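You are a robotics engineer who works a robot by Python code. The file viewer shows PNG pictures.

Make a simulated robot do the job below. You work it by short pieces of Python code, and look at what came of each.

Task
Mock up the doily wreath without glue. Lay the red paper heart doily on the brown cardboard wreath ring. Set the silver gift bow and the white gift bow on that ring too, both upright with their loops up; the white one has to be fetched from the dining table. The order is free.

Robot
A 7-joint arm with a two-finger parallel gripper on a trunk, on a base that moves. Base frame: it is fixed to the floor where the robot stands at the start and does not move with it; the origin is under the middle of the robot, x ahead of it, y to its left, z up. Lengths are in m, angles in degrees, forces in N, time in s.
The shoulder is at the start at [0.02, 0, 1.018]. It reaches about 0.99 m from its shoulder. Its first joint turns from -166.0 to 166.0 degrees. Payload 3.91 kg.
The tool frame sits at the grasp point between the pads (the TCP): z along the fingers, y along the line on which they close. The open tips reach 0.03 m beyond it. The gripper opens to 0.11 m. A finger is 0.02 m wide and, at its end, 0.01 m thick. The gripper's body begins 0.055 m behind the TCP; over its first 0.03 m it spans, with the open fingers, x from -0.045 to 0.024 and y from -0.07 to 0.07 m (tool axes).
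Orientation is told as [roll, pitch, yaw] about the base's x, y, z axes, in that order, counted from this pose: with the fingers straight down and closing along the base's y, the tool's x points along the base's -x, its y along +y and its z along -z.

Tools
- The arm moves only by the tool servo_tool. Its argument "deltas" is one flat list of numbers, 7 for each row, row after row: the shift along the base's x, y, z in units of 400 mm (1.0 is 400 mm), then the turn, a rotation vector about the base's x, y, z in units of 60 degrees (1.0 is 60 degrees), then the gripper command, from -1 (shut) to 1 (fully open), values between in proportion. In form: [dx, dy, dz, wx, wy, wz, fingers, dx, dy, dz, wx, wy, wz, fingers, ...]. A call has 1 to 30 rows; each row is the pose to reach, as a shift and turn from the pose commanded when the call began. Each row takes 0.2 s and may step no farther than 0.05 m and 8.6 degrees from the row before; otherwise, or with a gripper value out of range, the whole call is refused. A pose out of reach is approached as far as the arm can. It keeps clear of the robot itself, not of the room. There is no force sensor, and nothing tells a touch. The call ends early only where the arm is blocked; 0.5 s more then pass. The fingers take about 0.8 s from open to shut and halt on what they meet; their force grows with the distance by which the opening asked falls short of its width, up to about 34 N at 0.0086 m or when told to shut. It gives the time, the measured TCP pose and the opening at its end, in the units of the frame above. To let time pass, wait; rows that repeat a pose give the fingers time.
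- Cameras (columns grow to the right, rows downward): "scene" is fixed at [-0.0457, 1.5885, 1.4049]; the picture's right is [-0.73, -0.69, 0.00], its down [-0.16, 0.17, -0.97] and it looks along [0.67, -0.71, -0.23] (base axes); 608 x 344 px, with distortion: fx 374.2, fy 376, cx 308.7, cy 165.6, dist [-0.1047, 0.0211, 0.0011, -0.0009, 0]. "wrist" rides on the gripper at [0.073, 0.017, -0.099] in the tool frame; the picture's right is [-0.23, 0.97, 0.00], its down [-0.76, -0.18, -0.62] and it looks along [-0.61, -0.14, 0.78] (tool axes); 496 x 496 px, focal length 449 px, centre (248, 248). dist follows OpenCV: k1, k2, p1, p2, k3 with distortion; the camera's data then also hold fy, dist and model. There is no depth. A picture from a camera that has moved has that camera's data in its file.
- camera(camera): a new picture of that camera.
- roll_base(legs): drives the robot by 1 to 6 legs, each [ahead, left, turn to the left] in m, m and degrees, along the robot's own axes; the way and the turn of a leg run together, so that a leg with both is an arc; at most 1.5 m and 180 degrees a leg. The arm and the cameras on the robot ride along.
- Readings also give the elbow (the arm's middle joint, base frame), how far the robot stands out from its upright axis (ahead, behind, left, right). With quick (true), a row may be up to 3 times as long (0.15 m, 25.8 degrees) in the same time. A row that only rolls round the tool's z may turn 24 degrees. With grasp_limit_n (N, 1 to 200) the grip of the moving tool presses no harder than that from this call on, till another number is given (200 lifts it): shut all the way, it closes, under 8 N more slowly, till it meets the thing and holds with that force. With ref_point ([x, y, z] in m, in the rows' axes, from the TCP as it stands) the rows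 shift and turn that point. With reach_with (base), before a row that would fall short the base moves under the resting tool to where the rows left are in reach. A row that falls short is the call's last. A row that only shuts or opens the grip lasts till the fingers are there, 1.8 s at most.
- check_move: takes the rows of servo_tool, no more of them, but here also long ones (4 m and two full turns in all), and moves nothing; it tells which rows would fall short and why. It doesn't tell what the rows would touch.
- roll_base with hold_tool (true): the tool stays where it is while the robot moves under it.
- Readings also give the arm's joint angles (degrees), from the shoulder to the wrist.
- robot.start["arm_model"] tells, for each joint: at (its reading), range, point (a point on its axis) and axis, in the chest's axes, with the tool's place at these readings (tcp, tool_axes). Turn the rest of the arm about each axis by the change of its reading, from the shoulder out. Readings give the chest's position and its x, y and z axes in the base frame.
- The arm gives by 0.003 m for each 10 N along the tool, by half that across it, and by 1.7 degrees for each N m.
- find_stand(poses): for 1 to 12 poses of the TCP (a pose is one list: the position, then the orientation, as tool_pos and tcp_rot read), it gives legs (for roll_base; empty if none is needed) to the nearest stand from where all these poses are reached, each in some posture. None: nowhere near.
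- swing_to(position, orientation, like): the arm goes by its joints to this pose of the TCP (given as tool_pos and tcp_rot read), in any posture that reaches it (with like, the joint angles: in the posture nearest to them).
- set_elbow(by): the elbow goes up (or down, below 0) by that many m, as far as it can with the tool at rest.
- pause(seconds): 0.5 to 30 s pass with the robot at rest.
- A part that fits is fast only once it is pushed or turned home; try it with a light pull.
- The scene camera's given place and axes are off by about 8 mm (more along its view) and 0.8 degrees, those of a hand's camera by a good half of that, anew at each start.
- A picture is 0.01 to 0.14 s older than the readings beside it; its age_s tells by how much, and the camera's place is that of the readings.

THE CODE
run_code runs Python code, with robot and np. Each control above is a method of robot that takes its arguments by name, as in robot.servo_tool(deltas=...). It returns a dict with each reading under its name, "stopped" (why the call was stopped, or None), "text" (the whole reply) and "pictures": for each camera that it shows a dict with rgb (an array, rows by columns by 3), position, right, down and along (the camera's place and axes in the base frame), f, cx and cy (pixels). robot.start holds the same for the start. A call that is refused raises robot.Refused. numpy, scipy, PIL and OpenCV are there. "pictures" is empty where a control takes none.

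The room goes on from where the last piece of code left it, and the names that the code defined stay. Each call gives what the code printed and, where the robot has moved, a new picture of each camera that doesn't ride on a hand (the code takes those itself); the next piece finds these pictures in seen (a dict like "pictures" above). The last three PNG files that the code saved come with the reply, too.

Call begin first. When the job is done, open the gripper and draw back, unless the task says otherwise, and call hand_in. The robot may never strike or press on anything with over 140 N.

Request:
begin()

```text
The code runs in /workdir/runs/start0.
time: 0.0
tool_pos: [0.3665, -0.178, 1.1329]
tcp_rot: [0.0, 0.0, 0.0]
gripper_width: 0.1101
joint angles: [23.7, -7.2, -3.1, 111.5, -0.4, 75.7, -26.7]
elbow: [0.0131, -0.0009, 1.4]
robot x, y, heading: [0.0018, 0.003, -0.2]
stands out: [0.419, 0.321, 0.372, 0.373]
chest position: [0.0002, 0.0, 1.0169]
chest axes: [[1.0, 0.0, 0.0], [0.0, 1.0, 0.0], [0.0, 0.0, 1.0]]
at 0 s; pictures: scene
```

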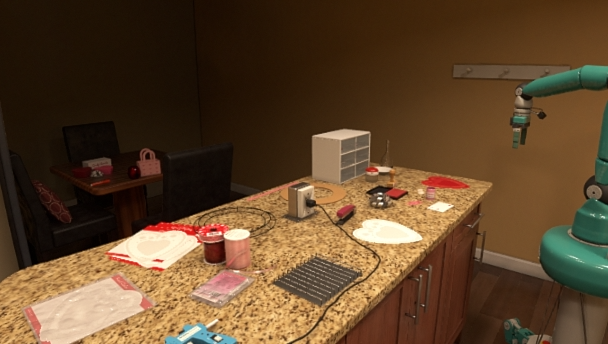

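```python
import cv2, json
from PIL import Image
s=robot.start
for k,v in s.items():
    if k!='pictures': print(k, v)
for k,p in s['pictures'].items():
    print(k,{a:b for a,b in p.items() if a!='rgb'})
sc=s['pictures']['scene']
Image.fromarray(sc['rgb']).resize((1824,1032),Image.LANCZOS).save('sc.png')
r=robot.camera(camera='wrist')
p=r['pictures']['wrist']
print({a:b for a,b in p.items() if a!='rgb'})
Image.fromarray(p['rgb']).resize((992,992),Image.LANCZOS).save('w.png')
```

```text
stopped None
text time: 0.0
tool_pos: [0.3665, -0.178, 1.1329]
tcp_rot: [0.0, 0.0, 0.0]
gripper_width: 0.1101
joint angles: [23.7, -7.2, -3.1, 111.5, -0.4, 75.7, -26.7]
elbow: [0.0131, -0.0009, 1.4]
robot x, y, heading: [0.0018, 0.003, -0.2]
stands out: [0.419, 0.321, 0.372, 0.373]
chest position: [0.0002, 0.0, 1.0169]
chest axes: [[1.0, 0.0, 0.0], [0.0, 1.0, 0.0], [0.0, 0.0, 1.0]]
time 0.0
tool_pos [0.3665, -0.178, 1.1329]
tcp_rot [0.0, 0.0, 0.0]
gripper_width 0.1101
joint angles [23.7, -7.2, -3.1, 111.5, -0.4, 75.7, -26.7]
elbow [0.0131, -0.0009, 1.4]
robot x, y, heading [0.0018, 0.003, -0.2]
stands out [0.419, 0.321, 0.372, 0.373]
chest position [0.0002, 0.0, 1.0169]
chest axes [[1.0, 0.0, 0.0], [0.0, 1.0, 0.0], [0.0, 0.0, 1.0]]
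arm_model {'at': [23.72, -7.21, -3.08, 111.5, -0.4, 75.7, -26.67], 'range': [[-164.0, 164.0], [-84.0, 118.0], [-147.0, 147.0], [2.0, 147.0], [-164.0, 164.0], [-115.0, 115.0], [-172.0, 172.0]], 'point': [[0.02, 0.0, -0.1731], [0.02, 0.0, 0.0], [0.0069, 0.0058, 0.1131], [0.0114, 0.0015, 0.3818], [0.1308, -0.0589, 0.3885], [0.3664, -0.1773, 0.3213], [0.3664, -0.1773, 0.2513]], 'axis': [[0.0, 0.0, -1.0], [0.4023, 0.9155, 0.0], [-0.1149, 0.0505, 0.9921], [0.4506, 0.8927, 0.0067], [0.8658, -0.4351, -0.247], [0.449, 0.8935, 0.0], [0.0, 0.0, -1.0]], 'slides': [False, False, False, False, False, False, False], 'tcp': [0.3664, -0.1773, 0.1163], 'tool_axes': [[-1.0, 0.0002, 0.0], [0.0002, 1.0, 0.0], [0.0, 0.0, -1.0]]}
scene {'position': array([-0.0457,  1.5885,  1.4049]), 'right': array([-0.7262, -0.6874,  0.    ]), 'down': array([-0.158 ,  0.1669, -0.9732]), 'along': array([ 0.669 , -0.7068, -0.2298]), 'f': 374.2, 'cx': 308.7, 'cy': 165.6, 'fy': 376.0, 'dist': array([-0.1047,  0.0211,  0.0011, -0.0009,  0.    ]), 'model': 'radial', 'age_s': 0.047}
wrist {'position': array([ 0.2941, -0.1617,  1.2337]), 'right': array([0.2266, 0.974 , 0.0013]), 'down': array([ 0.7619, -0.178 ,  0.6228]), 'along': array([ 0.6068, -0.1401, -0.7824]), 'f': 448.6, 'cx': 248.0, 'cy': 248.0, 'age_s': 0.053}
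{'position': array([ 0.2941, -0.1617,  1.2337]), 'right': array([0.2266, 0.974 , 0.0013]), 'down': array([ 0.7619, -0.178 ,  0.6228]), 'along': array([ 0.6068, -0.1401, -0.7824]), 'f': 448.6, 'cx': 248.0, 'cy': 248.0, 'age_s': 0.053}
at 0 s; pictures: sc.png, w.png
```

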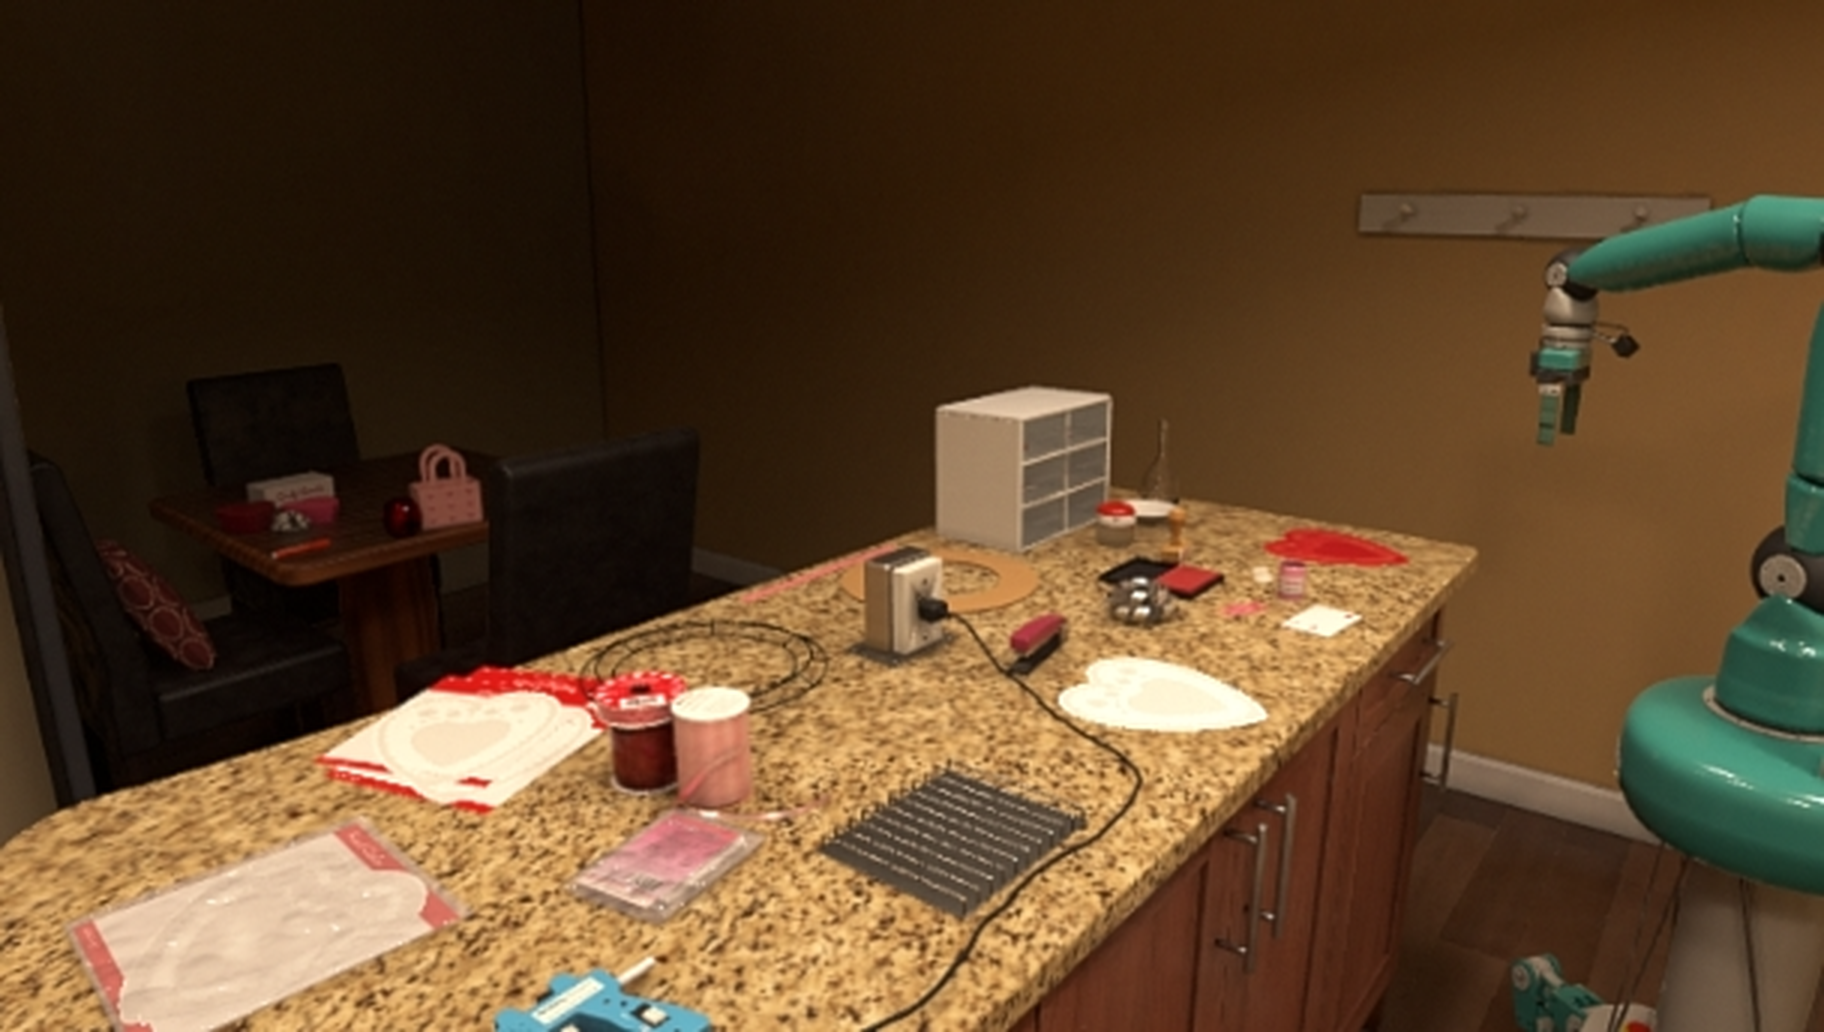

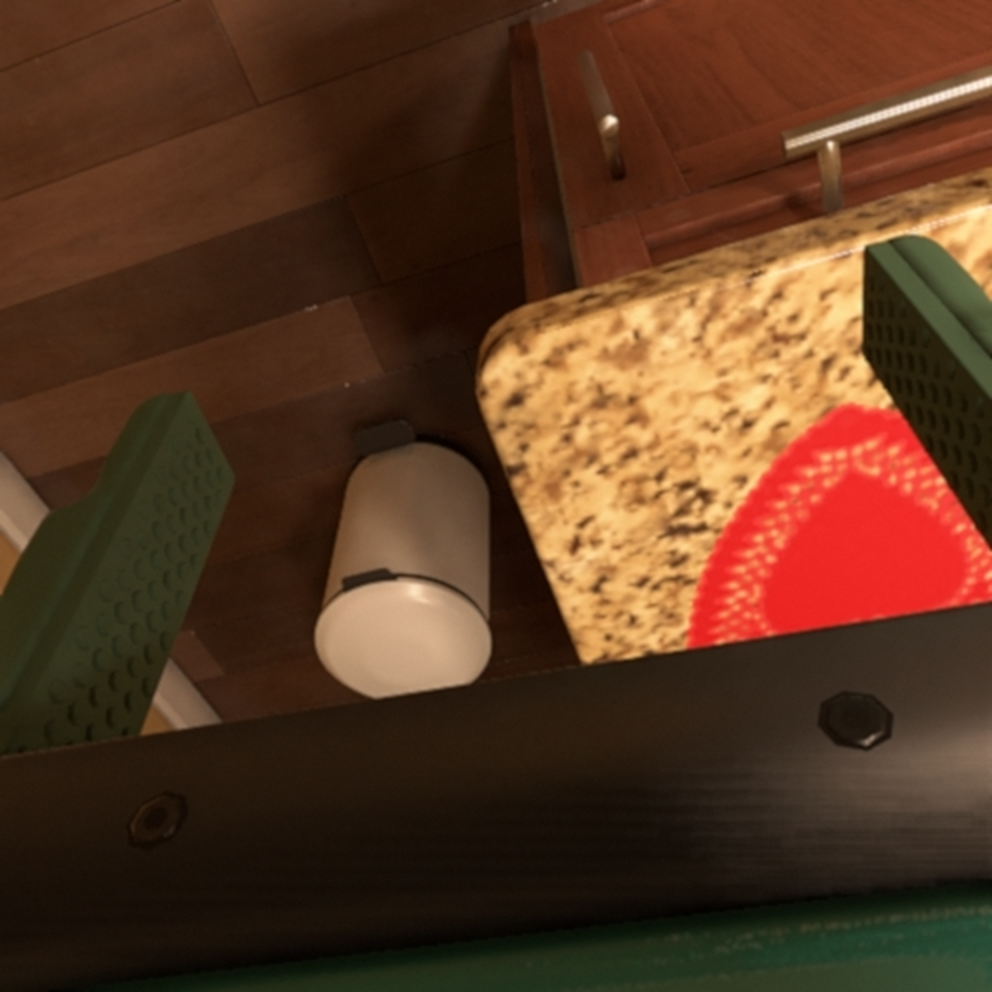

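```python
from scipy.spatial.transform import Rotation as Rot
def ray(p,u,v):
    if 'dist' in p and p.get('dist') is not None:
        K=np.array([[p['f'],0,p['cx']],[0,p.get('fy',p['f']),p['cy']],[0,0,1]])
        x,y=cv2.undistortPoints(np.array([[[u,v]]],float),K,np.array(p['dist'],float))[0,0]
    else:
        x=(u-p['cx'])/p['f'];y=(v-p['cy'])/p['f']
    d=np.array(p['along'])+x*np.array(p['right'])+y*np.array(p['down'])
    return np.array(p['position']),d/np.linalg.norm(d)
def onz(p,u,v,z):
    o,d=ray(p,u,v); return o+d*(z-o[2])/d[2]
def tri(*obs):
    A=np.zeros((3,3));b=np.zeros(3);rs=[]
    for p,u,v in obs:
        o,d=ray(p,u,v);M=np.eye(3)-np.outer(d,d);A+=M;b+=M@o;rs.append((o,M))
    X=np.linalg.solve(A,b)
    return X,[round(float(np.linalg.norm(M@(X-o))),4) for o,M in rs]
def proj(p,X):
    X=np.atleast_2d(X)-np.array(p['position'])
    c=np.stack([X@np.array(p['right']),X@np.array(p['down']),X@np.array(p['along'])],1)
    x=c[:,0]/c[:,2];y=c[:,1]/c[:,2]
    if p.get('dist') is not None:
        k1,k2,p1,p2,k3=p['dist'];r2=x*x+y*y;f=1+k1*r2+k2*r2**2+k3*r2**3
        x,y=x*f+2*p1*x*y+p2*(r2+2*x*x),y*f+p1*(r2+2*y*y)+2*p2*x*y
    return np.stack([p['cx']+p['f']*x,p['cy']+p.get('fy',p['f'])*y],1)
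np.set_printoptions(precision=4,suppress=True)
w0=p
print(tri((sc,1408/3,560/3),(w0,425,203)))
print(tri((sc,1474/3,549/3),(w0,246,178)))
def ortho(p,z,x0,x1,y0,y1,res,name=None,grid=0.1):
    # up = +x, left = +y
    H=int((x1-x0)/res);W=int((y1-y0)/res)
    xs=x1-(np.arange(H)+.5)*res; ys=y1-(np.arange(W)+.5)*res
    X,Y=np.meshgrid(xs,ys,indexing='ij')
    P=np.stack([X.ravel(),Y.ravel(),np.full(X.size,z)],1)
    uv=proj(p,P).astype(np.float32)
    bad=((P-np.array(p['position']))@np.array(p['along']))<=0.01
    uv[bad]=-100
    im=cv2.remap(p['rgb'],uv[:,0].reshape(H,W)-0.5,uv[:,1].reshape(H,W)-0.5,cv2.INTER_CUBIC)
    im=np.ascontiguousarray(im)
    if grid:
        for x in np.arange(np.ceil(x0/grid)*grid,x1,grid):
            r=int((x1-x)/res); cv2.line(im,(0,r),(W,r),(0,255,255),1); cv2.putText(im,'%.2f'%x,(2,r-2),0,0.45,(0,255,255),1)
        for y in np.arange(np.ceil(y0/grid)*grid,y1,grid):
            c=int((y1-y)/res); cv2.line(im,(c,0),(c,H),(0,255,255),1); cv2.putText(im,'%.2f'%y,(c+2,12),0,0.45,(0,255,255),1)
    if name: Image.fromarray(im).save(name)
    return im
_=ortho(sc,0.91,0.2,1.6,-0.5,1.5,0.0015,'o.png')
```

```text
(array([ 0.519 , -0.0671,  0.9308]), [0.0021, 0.0021])
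(array([ 0.4633, -0.2017,  0.9312]), [0.0015, 0.0015])
at 0 s; pictures: o.png
```

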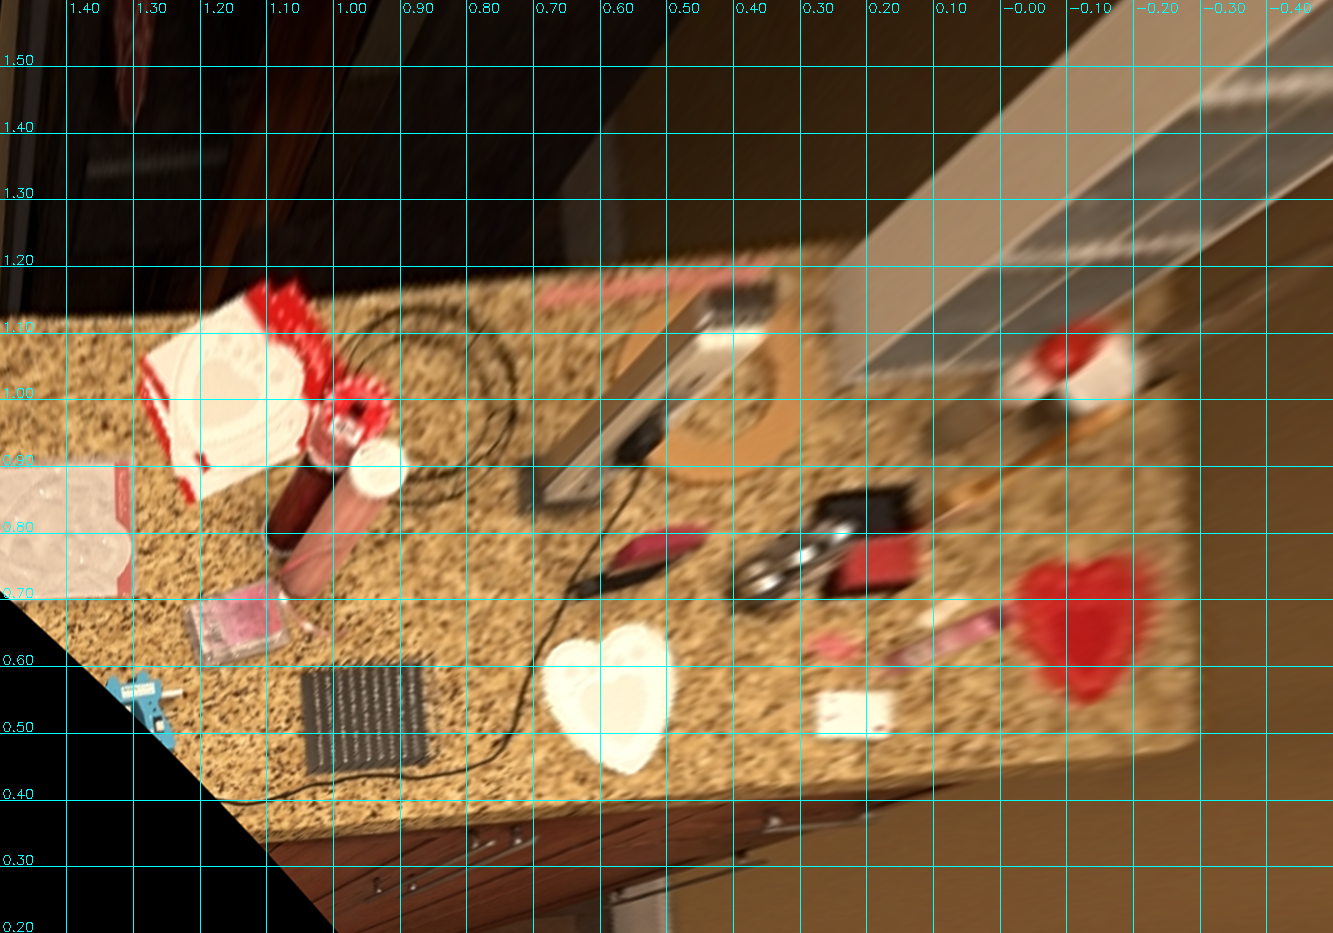

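```python
R0=np.diag([-1.,1,-1])
def RM(rpy): return Rot.from_euler('xyz',rpy,degrees=True).as_matrix()@R0
def RPY(R): return Rot.from_matrix(R@R0.T).as_euler('xyz',degrees=True)
S={'r':robot.start,'g':1.0}
def upd(r,show=True):
    S['r']=r
    if show: print('t',r['time'],'pos',r['tool_pos'],'rot',r['tcp_rot'],'w',r['gripper_width'],'q',r['joint angles'],'elb',r['elbow'],'base',r['robot x, y, heading'],'STOP:' if r['stopped'] else '',r['stopped'] or '')
    return r
def cur(): return np.array(S['r']['tool_pos'],float),RM(S['r']['tcp_rot'])
def mkrows(wps,step=0.04,astep=7.5,g=None,P0=None,Rs=None):
    if P0 is None: P0,Rs=cur()
    g=S['g'] if g is None else g
    rows=[];Pp,Rp=P0,Rs
    for P,R in wps:
        P=Pp if P is None else np.array(P,float)
        R=Rp if R is None else (np.array(R) if np.ndim(R)==2 else RM(R))
        rv=Rot.from_matrix(R@Rp.T).as_rotvec()
        n=int(max(1,np.ceil(np.linalg.norm(P-Pp)/step),np.ceil(np.degrees(np.linalg.norm(rv))/astep)))
        for i in range(1,n+1):
            rows.append((Pp+(P-Pp)*i/n,Rot.from_rotvec(rv*i/n).as_matrix()@Rp,g))
        Pp,Rp=P,R
    return rows
def flat(rows,P0,Rs):
    d=[]
    for P,R,g in rows:
        d+=list((P-P0)/0.4)+list(np.degrees(Rot.from_matrix(R@Rs.T).as_rotvec())/60)+[g]
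    return [float(x) for x in d]
def path(wps,step=0.04,astep=7.5,g=None,show=True,**kw):
    if g is not None: S['g']=g
    P0,Rs=cur()
    rows=mkrows(wps,step,astep)
    while rows:
        k=len(rows)
        if k>30: k=30
        # keep each call's total turn under 170 deg
        for j in range(k):
            if np.degrees(np.linalg.norm(Rot.from_matrix(rows[j][1]@Rs.T).as_rotvec()))>170: k=j;break
        ch,rows=rows[:k],rows[k:]
        r=robot.servo_tool(deltas=flat(ch,P0,Rs),**kw)
        upd(r,show and not rows or bool(r['stopped']))
        if r['stopped']: return r
        P0,Rs=ch[-1][0],ch[-1][1]
    return r
def go(P=None,R=None,**kw): return path([(P,R)],**kw)
def rel(d,**kw): return go(cur()[0]+np.array(d,float),None,**kw)
def grip(g,n=1,**kw):
    S['g']=g
    return upd(robot.servo_tool(deltas=[0,0,0,0,0,0,g]*n,**kw))
def gw(w): return 2*w/0.11-1
def chk(wps):
    P0,Rs=cur()
    rows=mkrows(wps,step=0.3,astep=40)
    r=robot.check_move(deltas=flat(rows,P0,Rs)); print(r['text']); return r
def wpic(name='w.png',flip=True,scale=2,gamma=1.0):
    r=robot.camera(camera='wrist');p=r['pictures']['wrist']
    if name:
        a=p['rgb']
        if gamma!=1: a=(255*(a/255.)**gamma).astype(np.uint8)
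        Image.fromarray(a).resize((496*scale,496*scale),Image.LANCZOS).save(name)
    return p
def spic(name='sc.png',box=None,scale=3,gamma=1.0):
    r=robot.camera(camera='scene');p=r['pictures']['scene']
    a=p['rgb']
    if gamma!=1: a=(255*(a/255.)**gamma).astype(np.uint8)
    im=Image.fromarray(a)
    if box: im=im.crop(box)
    im.resize((im.width*scale,im.height*scale),Image.LANCZOS).save(name)
    return p
go([0.55,0.0,1.40],[0,0,30])
w1=wpic('w1.png')
```

```text
t 2.3 pos [0.5262, -0.0229, 1.3676] rot [-0.2, -0.2, 25.9] w 0.1101 q [4.5, 19.2, 3.3, 45.3, -1.4, 115.4, -27.9] elb [0.1834, -0.0089, 1.364] base [0.0017, 0.0029, -0.2]
at 2 s; pictures: scene, w1.png
```

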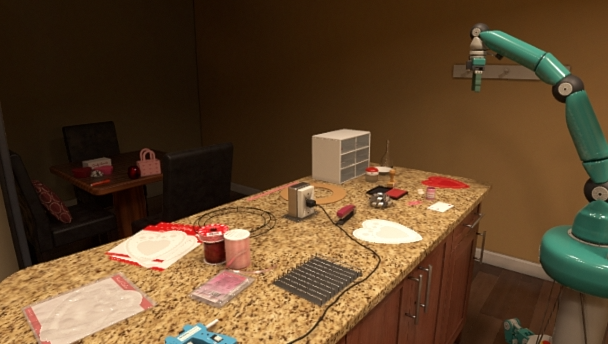

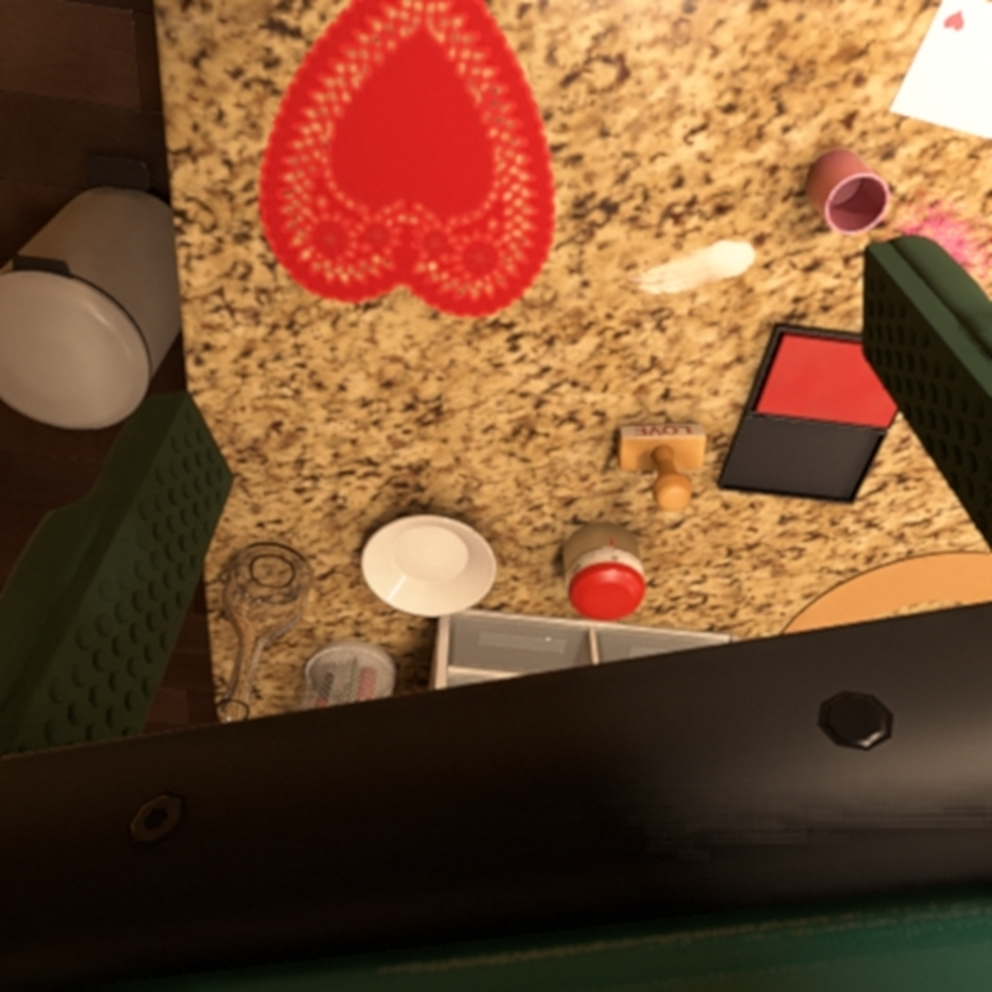

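```python
print(S['r']['text'])
def path(wps,step=0.04,astep=7.5,g=None,show=True,**kw):
    if g is not None: S['g']=g
    P0,Rs=cur()
    rows=mkrows(wps,step,astep)
    while rows:
        k=min(30,len(rows))
        for j in range(k):
            if np.degrees(np.linalg.norm(Rot.from_matrix(rows[j][1]@Rs.T).as_rotvec()))>170: k=j;break
        ch,rows=rows[:k],rows[k:]
        r=robot.servo_tool(deltas=flat(ch,P0,Rs),**kw)
        upd(r,show and not rows or bool(r['stopped']))
        P0,Rs=ch[-1][0],ch[-1][1]
        Pm,Rm=cur()
        e=np.linalg.norm(Pm-P0);ea=np.degrees(np.linalg.norm(Rot.from_matrix(Rm@Rs.T).as_rotvec()))
        if r['stopped'] or e>0.008 or ea>3:
            print('SHORT',e,ea,r['text']); raise RuntimeError('short')
    return r
go([0.62,0.25,1.27],[0,-5,35])
w2=wpic('w2.png')
go([0.55,0.3,1.27],[0,5,35])
w3=wpic('w3.png')
```

```text
time: 2.3
tool_pos: [0.5262, -0.0229, 1.3676]
tcp_rot: [-0.2, -0.2, 25.9]
gripper_width: 0.1101
joint angles: [4.5, 19.2, 3.3, 45.3, -1.4, 115.4, -27.9]
elbow: [0.1834, -0.0089, 1.364]
out of reach, approached as far as the arm can: row 9 (row 9: joint 6 at its end (1 is at the shoulder); short by 0.012 m and 1.0 degrees)
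joints allow a turn about the tool's z of: [200.0, -140.0]
robot x, y, heading: [0.0017, 0.0029, -0.2]
stands out: [0.573, 0.321, 0.372, 0.373]
chest position: [0.0001, -0.0003, 1.0169]
chest axes: [[1.0, -0.0001, 0.0], [0.0001, 1.0, 0.0002], [0.0, -0.0002, 1.0]]
t 4.4 pos [0.6178, 0.2498, 1.2688] rot [0.1, -5.2, 35.1] w 0.1101 q [-19.7, 41.3, 9.0, 25.4, -5.2, 108.7, -10.7] elb [0.286, 0.0998, 1.2763] base [0.0017, 0.0029, -0.2]  
t 6.0 pos [0.557, 0.2959, 1.2695] rot [-0.2, 3.0, 35.0] w 0.1101 q [-29.9, 38.4, -3.1, 30.1, 1.4, 114.6, -7.1] elb [0.2551, 0.1293, 1.2906] base [0.0018, 0.003, -0.2]  
SHORT 0.008127730310486437 2.0099741138509937 time: 6.0
tool_pos: [0.557, 0.2959, 1.2695]
tcp_rot: [-0.2, 3.0, 35.0]
gripper_width: 0.1101
joint angles: [-29.9, 38.4, -3.1, 30.1, 1.4, 114.6, -7.1]
elbow: [0.2551, 0.1293, 1.2906]
out of reach, approached as far as the arm can: row 3 (row 3: joint 6 at its end (1 is at the shoulder); short by 0.009 m and 2.0 degrees)
joints allow a turn about the tool's z of: [180.0, -170.0]
robot x, y, heading: [0.0018, 0.003, -0.2]
stands out: [0.622, 0.321, 0.372, 0.373]
chest position: [0.0, -0.0001, 1.0169]
chest axes: [[1.0, 0.0, 0.0002], [0.0, 1.0, 0.0001], [-0.0002, -0.0001, 1.0]]
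Traceback (most recent call last):
  File "code4", line 22, in <module>
    go([0.55,0.3,1.27],[0,5,35])
    ~~^^^^^^^^^^^^^^^^^^^^^^^^^^
  File "code3", line 45, in go
    def go(P=None,R=None,**kw): return path([(P,R)],**kw)
                                       ~~~~^^^^^^^^^^^^^^
  File "code4", line 18, in path
    print('SHORT',e,ea,r['text']); raise RuntimeError('short')
                                   ^^^^^^^^^^^^^^^^^^^^^^^^^^^
RuntimeError: short
at 6 s; pictures: scene, w2.png
```

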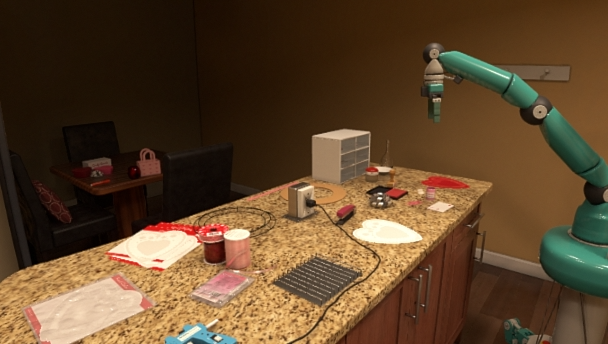

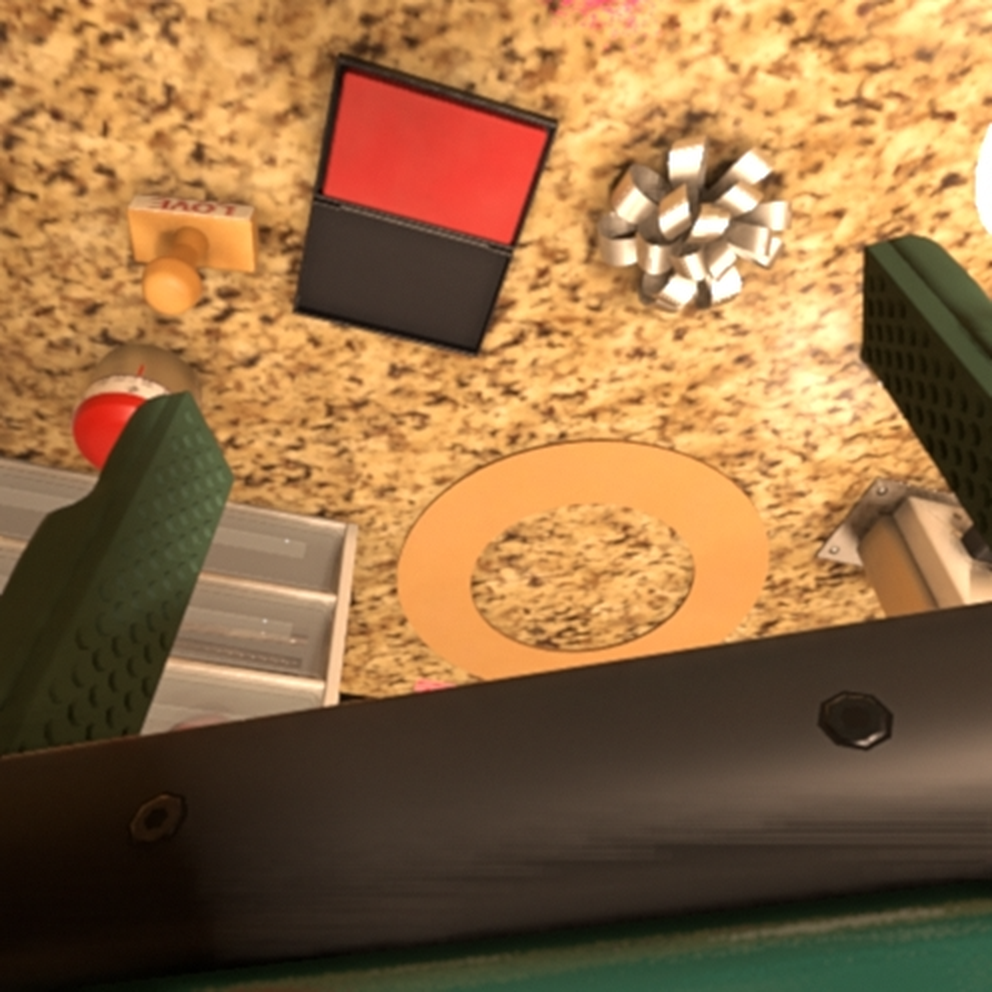

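```python
w3=wpic('w3.png')
_=ortho(w2,0.93,0.55,1.25,0.0,0.8,0.0008,'o2.png',0.05)
_=ortho(w1,0.93,0.45,1.15,-0.35,0.45,0.0008,'o1.png',0.05)
```

```text
at 6 s; pictures: w3.png, o2.png, o1.png
```

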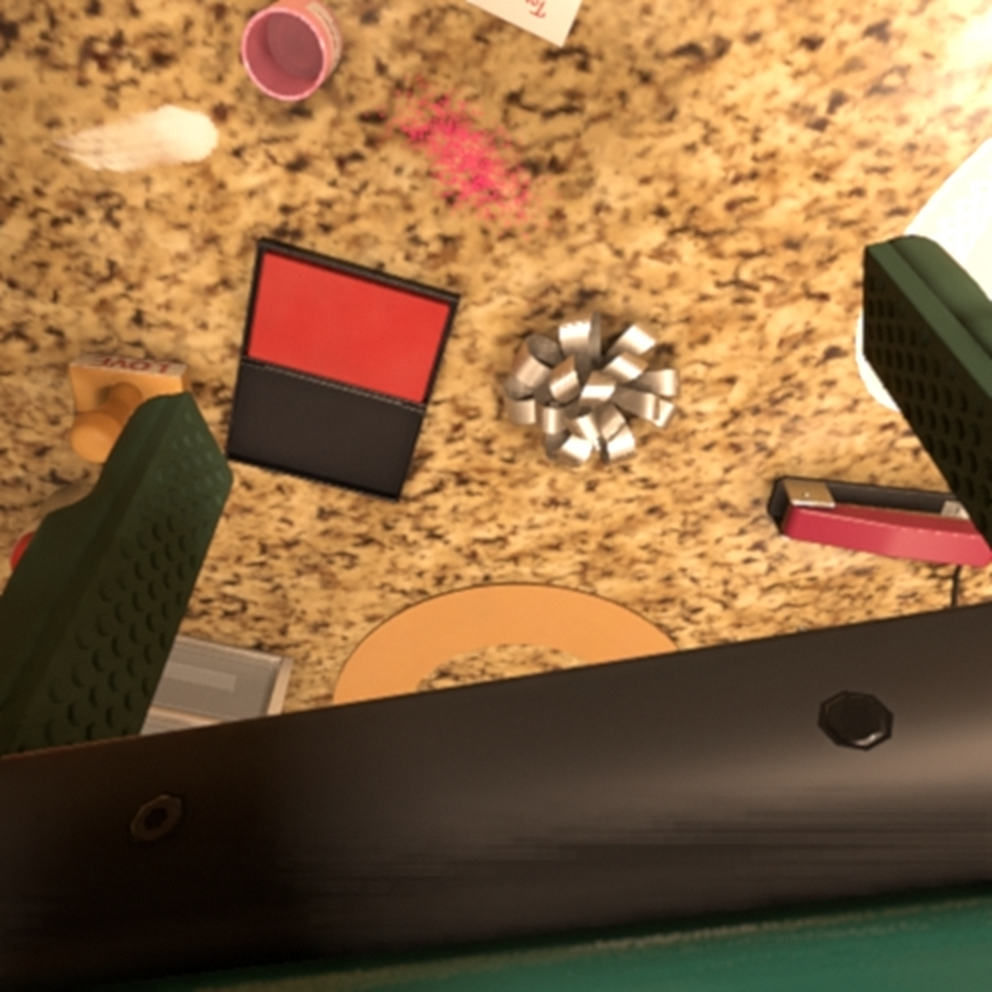

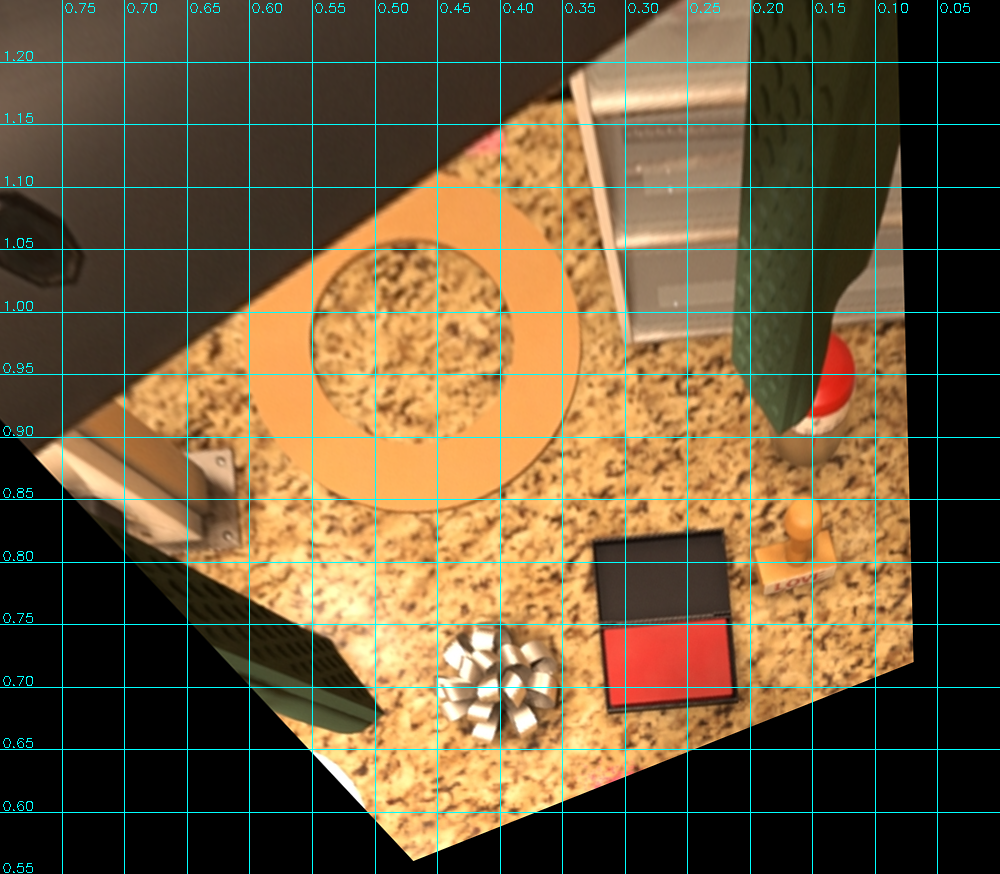

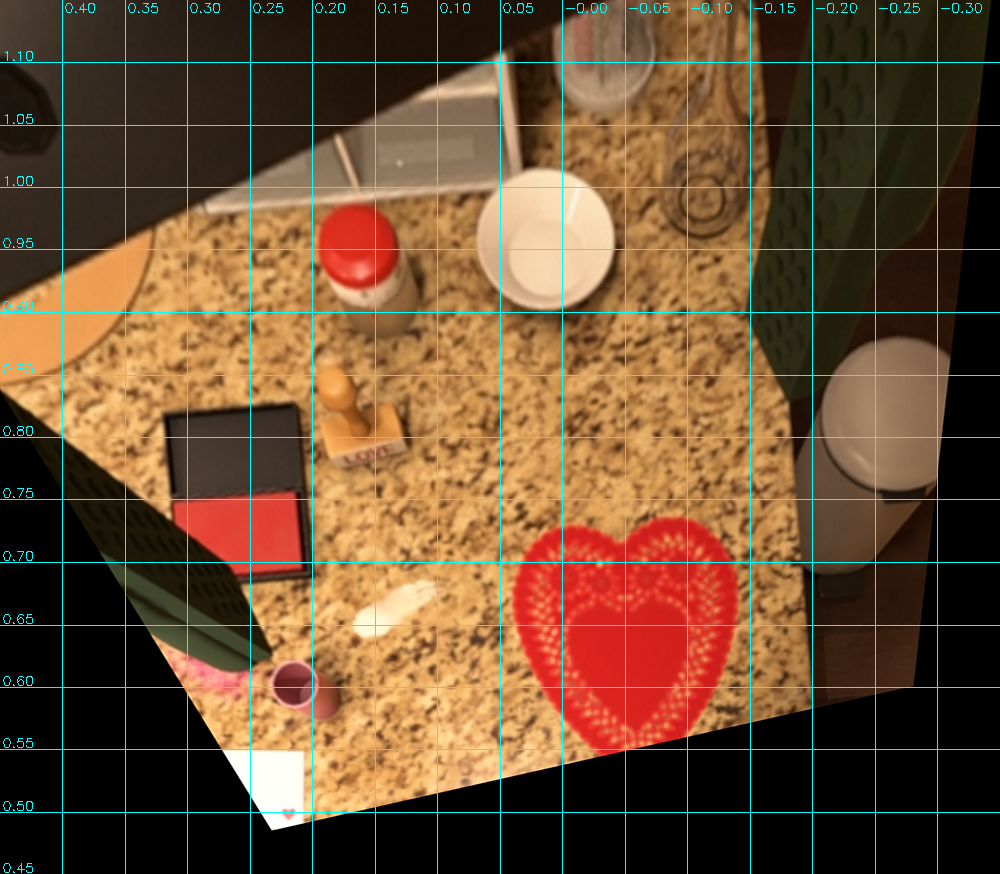

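```python
def handmask(p):
    m=np.ones((496,496),np.uint8)
    cv2.fillPoly(m,[np.array([[0,370],[496,290],[496,496],[0,496]])],0)
    cv2.fillPoly(m,[np.array([[0,280],[70,185],[105,185],[125,240],[80,380],[0,380]])],0)
    cv2.fillPoly(m,[np.array([[425,110],[496,105],[496,300],[425,190]])],0)
    return m
def match3d(a,b,ma=None,mb=None,ratio=0.7):
    sift=cv2.SIFT_create()
    ka,da=sift.detectAndCompute(cv2.cvtColor(a['rgb'],cv2.COLOR_RGB2GRAY),handmask(a) if ma is None else ma)
    kb,db=sift.detectAndCompute(cv2.cvtColor(b['rgb'],cv2.COLOR_RGB2GRAY),handmask(b) if mb is None else mb)
    out=[]
    for m,n in cv2.BFMatcher().knnMatch(da,db,k=2):
        if m.distance<ratio*n.distance:
            X,e=tri((a,*ka[m.queryIdx].pt),(b,*kb[m.trainIdx].pt))
            out.append([*X,e[0],*ka[m.queryIdx].pt,*kb[m.trainIdx].pt])
    return np.array(out)
for a,b in [(w2,w3),(w1,w3),(w1,w2),(w0,w1)]:
    o=match3d(a,b)
    if len(o): 
        o=o[o[:,3]<0.005]; print(len(o),np.percentile(o[:,2],[10,50,90]),np.median(o[:,3]))
for n,(u,v,z) in dict(tc1=(280,575,.75),tc2=(152,503,.75),tc3=(470,450,.75),bow=(290,525,.76),bb1=(1440,785,0),bb2=(1640,835,0),bb3=(700,572,0),bb4=(200,618,0),ch1=(495,460,1.0),ch2=(695,432,1.0),ch3=(40,460,1.0)).items():
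    print(n,onz(sc,u/3,v/3,z))
go([0.55,0.15,1.45],[0,-50,20])
w4=wpic('w4.png',gamma=0.6)
go([0.5,0.3,1.45],[0,-50,65])
w5=wpic('w5.png',gamma=0.6)
go([0.5,-0.1,1.45],[0,-40,-15])
w6=wpic('w6.png',gamma=0.6)
```

```text
783 [0.915  0.9171 0.9218] 0.0007
216 [0.9048 0.9057 0.9067] 0.0003
221 [0.9027 0.9043 0.9055] 0.0009
27 [0.9082 0.9086 0.9089] 0.0002
tc1 [2.34   0.9632 0.75  ]
tc2 [3.2833 1.007  0.75  ]
tc3 [3.3432 0.0952 0.75  ]
bow [2.7156 0.8278 0.76  ]
bb1 [ 0.7787 -1.2679  0.    ]
bb2 [ 0.2991 -1.3305  0.    ]
bb3 [ 3.7906 -1.0632  0.    ]
bb4 [4.6928 0.6594 0.    ]
ch1 [1.9177 0.6768 1.    ]
ch2 [1.8863 0.2489 1.    ]
ch3 [2.6213 1.3091 1.    ]
t 8.2 pos [0.5515, 0.1488, 1.4499] rot [-0.1, -49.6, 20.1] w 0.1101 q [-25.1, -0.1, -11.1, 68.3, 5.2, 62.3, -6.5] elb [0.0599, 0.0079, 1.3989] base [0.0018, 0.003, -0.2]  
t 9.9 pos [0.4982, 0.2989, 1.4493] rot [0.3, -50.1, 64.8] w 0.1101 q [-25.6, 7.5, -5.9, 59.6, 34.9, 75.7, -42.1] elb [0.101, 0.0354, 1.3917] base [0.0018, 0.003, -0.2]  
t 12.7 pos [0.4997, -0.1003, 1.4505] rot [0.1, -40.1, -15.1] w 0.1101 q [-6.9, -3.8, -15.8, 68.2, -4.9, 75.7, 5.3] elb [0.0351, -0.0077, 1.3987] base [0.0018, 0.003, -0.2]
at 13 s; pictures: scene, w4.png, w5.png, w6.png
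```

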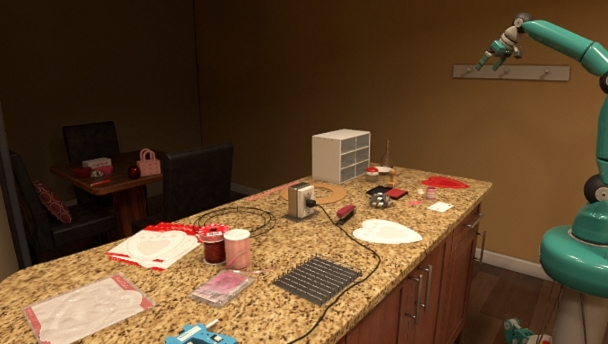

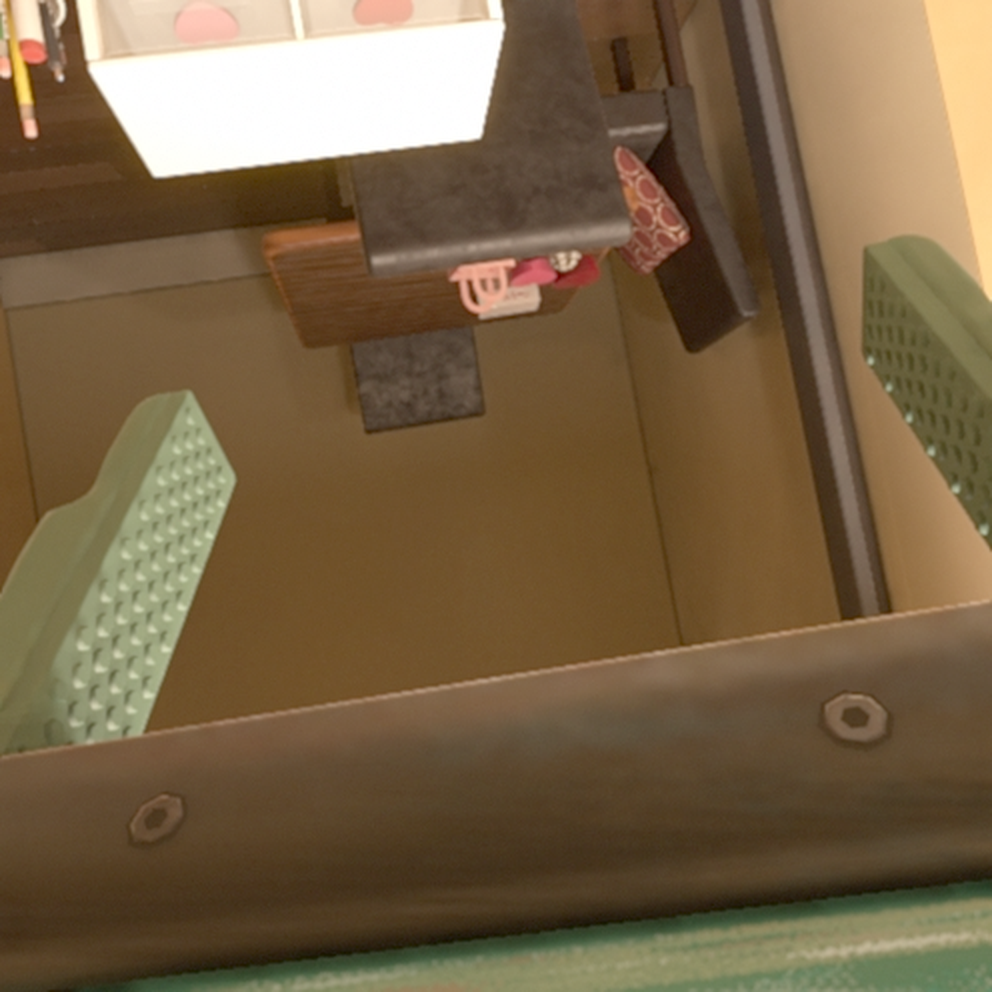

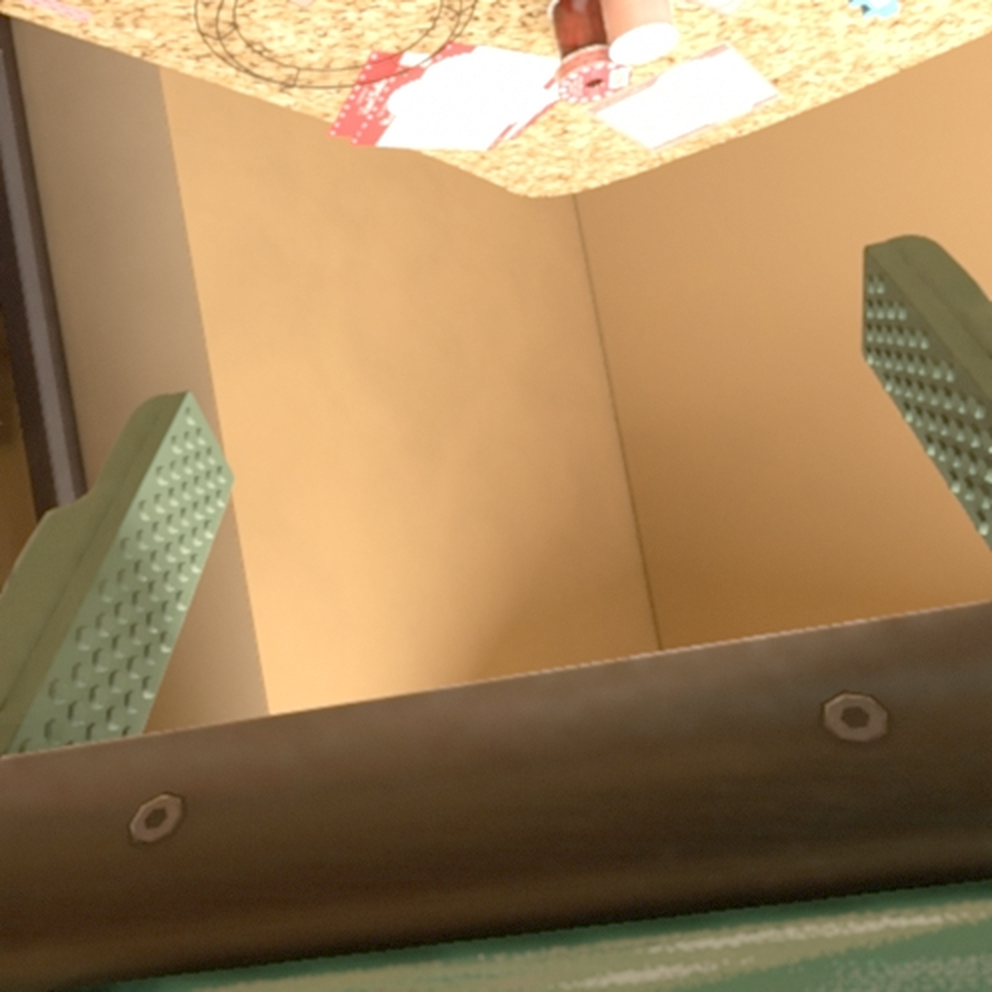

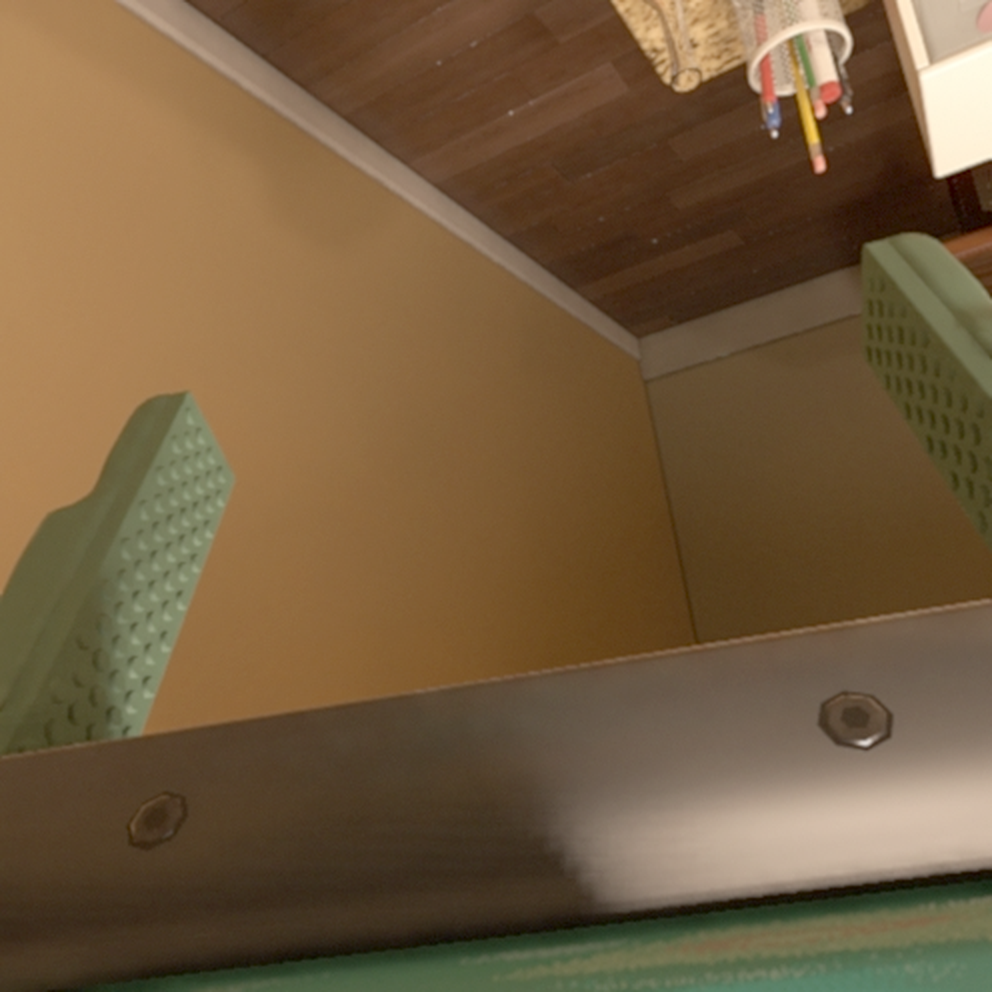

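```python
def wpic(name='w.png',scale=2,gamma=1.0):
    r=robot.camera(camera='wrist');p=r['pictures']['wrist']
    p['tp']=np.array(r.get('tool_pos',S['r']['tool_pos']));p['tr']=RM(r.get('tcp_rot',S['r']['tcp_rot']))
    if name:
        a=p['rgb']
        if gamma!=1: a=(255*(a/255.)**gamma).astype(np.uint8)
        Image.fromarray(a).resize((496*scale,496*scale),Image.LANCZOS).save(name)
    return p
cal=[]
views=[([0.50,0.0,1.15],[0,5,10]),([0.55,-0.05,1.05],[0,5,15]),([0.6,-0.1,1.12],[0,0,60]),([0.66,-0.1,1.10],[0,0,105]),([0.68,-0.05,1.10],[0,-10,140]),([0.62,0.0,1.10],[10,10,60]),([0.6,0.1,1.12],[0,0,-30]),([0.65,0.1,1.10],[0,0,-75]),([0.62,0.05,1.15],[-15,10,-10]),([0.55,0.0,1.10],[0,20,10])]
for P,R in views:
    try:
        go(P,R)
    except RuntimeError as e: pass
    robot.pause(seconds=0.5)
    cal.append(wpic(None))
Image.fromarray(np.vstack([np.hstack([c['rgb'] for c in cal[:5]]),np.hstack([c['rgb'] for c in cal[5:]])])).save('cal.png')
```

```text
t 15.4 pos [0.5022, 0.0018, 1.1518] rot [0.0, 5.3, 10.1] w 0.1101 q [-10.0, 9.3, -10.7, 91.0, 0.7, 85.1, -10.9] elb [0.1182, 0.0118, 1.3845] base [0.0018, 0.003, -0.2]  
t 17.2 pos [0.5487, -0.0519, 1.0491] rot [0.0, 5.1, 15.2] w 0.1101 q [-8.0, 19.7, -16.0, 92.5, 3.6, 73.2, -23.7] elb [0.1844, 0.0135, 1.3626] base [0.0017, 0.003, -0.2]  
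t 19.6 pos [0.5997, -0.0993, 1.119] rot [0.1, -0.2, 60.2] w 0.1101 q [3.1, 23.7, -9.5, 75.8, 4.0, 80.8, -72.5] elb [0.2079, -0.0173, 1.3483] base [0.0018, 0.003, -0.2]  
t 21.8 pos [0.6601, -0.0989, 1.1005] rot [0.1, 0.0, 104.9] w 0.1101 q [8.3, 34.3, -0.9, 61.7, 0.5, 84.1, -114.0] elb [0.2633, -0.0366, 1.3091] base [0.0018, 0.003, -0.2]  
t 23.7 pos [0.6802, -0.0517, 1.1008] rot [-0.4, -10.2, 140.0] w 0.1101 q [9.8, 43.9, 8.1, 46.5, 0.7, 97.8, -143.6] elb [0.3098, -0.0441, 1.267] base [0.0018, 0.003, -0.2]  
t 27.0 pos [0.621, 0.0007, 1.1003] rot [10.2, 9.9, 59.9] w 0.1101 q [-7.1, 34.6, -10.3, 62.7, 1.9, 96.7, -61.2] elb [0.2667, 0.0219, 1.307] base [0.0018, 0.003, -0.2]  
t 30.3 pos [0.5987, 0.0997, 1.1198] rot [-0.1, 0.2, -30.1] w 0.1101 q [-25.7, 24.8, -22.7, 75.8, 9.3, 81.5, 33.6] elb [0.2009, 0.0689, 1.3471] base [0.0018, 0.003, -0.2]  
t 32.3 pos [0.6505, 0.0996, 1.0995] rot [0.0, 0.1, -75.0] w 0.1101 q [-27.1, 35.1, -30.9, 65.1, 17.3, 84.0, 74.4] elb [0.25, 0.0924, 1.3079] base [0.0018, 0.003, -0.2]  
t 35.3 pos [0.6211, 0.0506, 1.149] rot [-15.0, 10.0, -9.6] w 0.1101 q [-19.6, 36.0, -21.0, 55.4, -0.8, 103.0, 9.3] elb [0.261, 0.0736, 1.3026] base [0.0018, 0.003, -0.2]  
t 37.0 pos [0.5479, 0.0014, 1.1004] rot [0.0, 20.1, 9.8] w 0.1101 q [-12.9, 26.1, -16.7, 77.5, 2.8, 97.0, -13.4] elb [0.2188, 0.0345, 1.3407] base [0.0018, 0.0031, -0.2]
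at 37 s; pictures: scene
```

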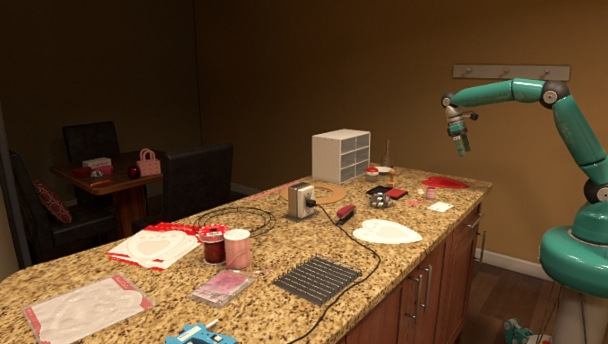

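```python
from scipy.optimize import least_squares
mont=np.vstack([np.hstack([c['rgb'] for c in cal[:5]]),np.hstack([c['rgb'] for c in cal[5:]])])
Image.fromarray(mont).resize((1500,600)).save('cal.png')
allv=cal+[w0,w1,w2,w3]
sift=cv2.SIFT_create(enable_precise_upscale=True) if 'enable_precise_upscale' in cv2.SIFT_create.__doc__ else cv2.SIFT_create()
F=[sift.detectAndCompute(cv2.cvtColor(a['rgb'],cv2.COLOR_RGB2GRAY),handmask(a)) for a in allv]
pairs=[]
for i in range(len(allv)):
    for j in range(i):
        ms=[m for m,n in cv2.BFMatcher().knnMatch(F[i][1],F[j][1],k=2) if m.distance<0.7*n.distance]
        if len(ms)<20: continue
        A=np.array([F[i][0][m.queryIdx].pt for m in ms]);B=np.array([F[j][0][m.trainIdx].pt for m in ms])
        H,inl=cv2.findHomography(A,B,cv2.RANSAC,1.0)
        inl=inl.ravel()>0
        if inl.sum()>=20:
            idx=np.random.permutation(np.where(inl)[0])[:60]
            pairs.append((i,j,A[idx]+0.5,B[idx]+0.5))
print(len(pairs))
def fixcam(p,x):
    C=np.stack([p['right'],p['down'],p['along']],1)
    U,_,Vt=np.linalg.svd(C);C=U@Vt
    C2=C@Rot.from_rotvec(x[3:6]).as_matrix()
    q=dict(p);q['position']=np.array(p['position'])+C@x[:3];q['right'],q['down'],q['along']=C2.T
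    q['f']=p['f']*(1+x[7]) if len(x)>7 else p['f']
    return q
def onzv(p,uv,z):
    d=p['along']+np.outer((uv[:,0]-p['cx'])/p['f'],p['right'])+np.outer((uv[:,1]-p['cy'])/p['f'],p['down'])
    return p['position']+d*((z-p['position'][2])/d[:,2])[:,None]
def res(x):
    cs=[fixcam(p,x) for p in allv]
    return np.concatenate([(onzv(cs[i],A,x[6])-onzv(cs[j],B,x[6]))[:,:2].ravel() for i,j,A,B in pairs])*1000
for n in (7,8):
    x0=np.zeros(n);x0[6]=0.91
    o=least_squares(res,x0,loss='soft_l1',f_scale=1,x_scale=0.01)
    print(o.x[:3],np.degrees(o.x[3:6]),o.x[6:],np.std(o.fun),np.std(res(x0)))
    if n==7: XC=o.x.copy()
```

```text
72
[-0.0056  0.0006 -0.0035] [0.4746 0.2708 0.36  ] [0.9104] 1.0630228387623115 4.13396015903669
[-0.0055  0.0006 -0.0029] [0.4614 0.2635 0.3613] [ 0.9104 -0.0015] 1.0631779298208364 4.13396015903669
at 37 s; pictures: cal.png
```

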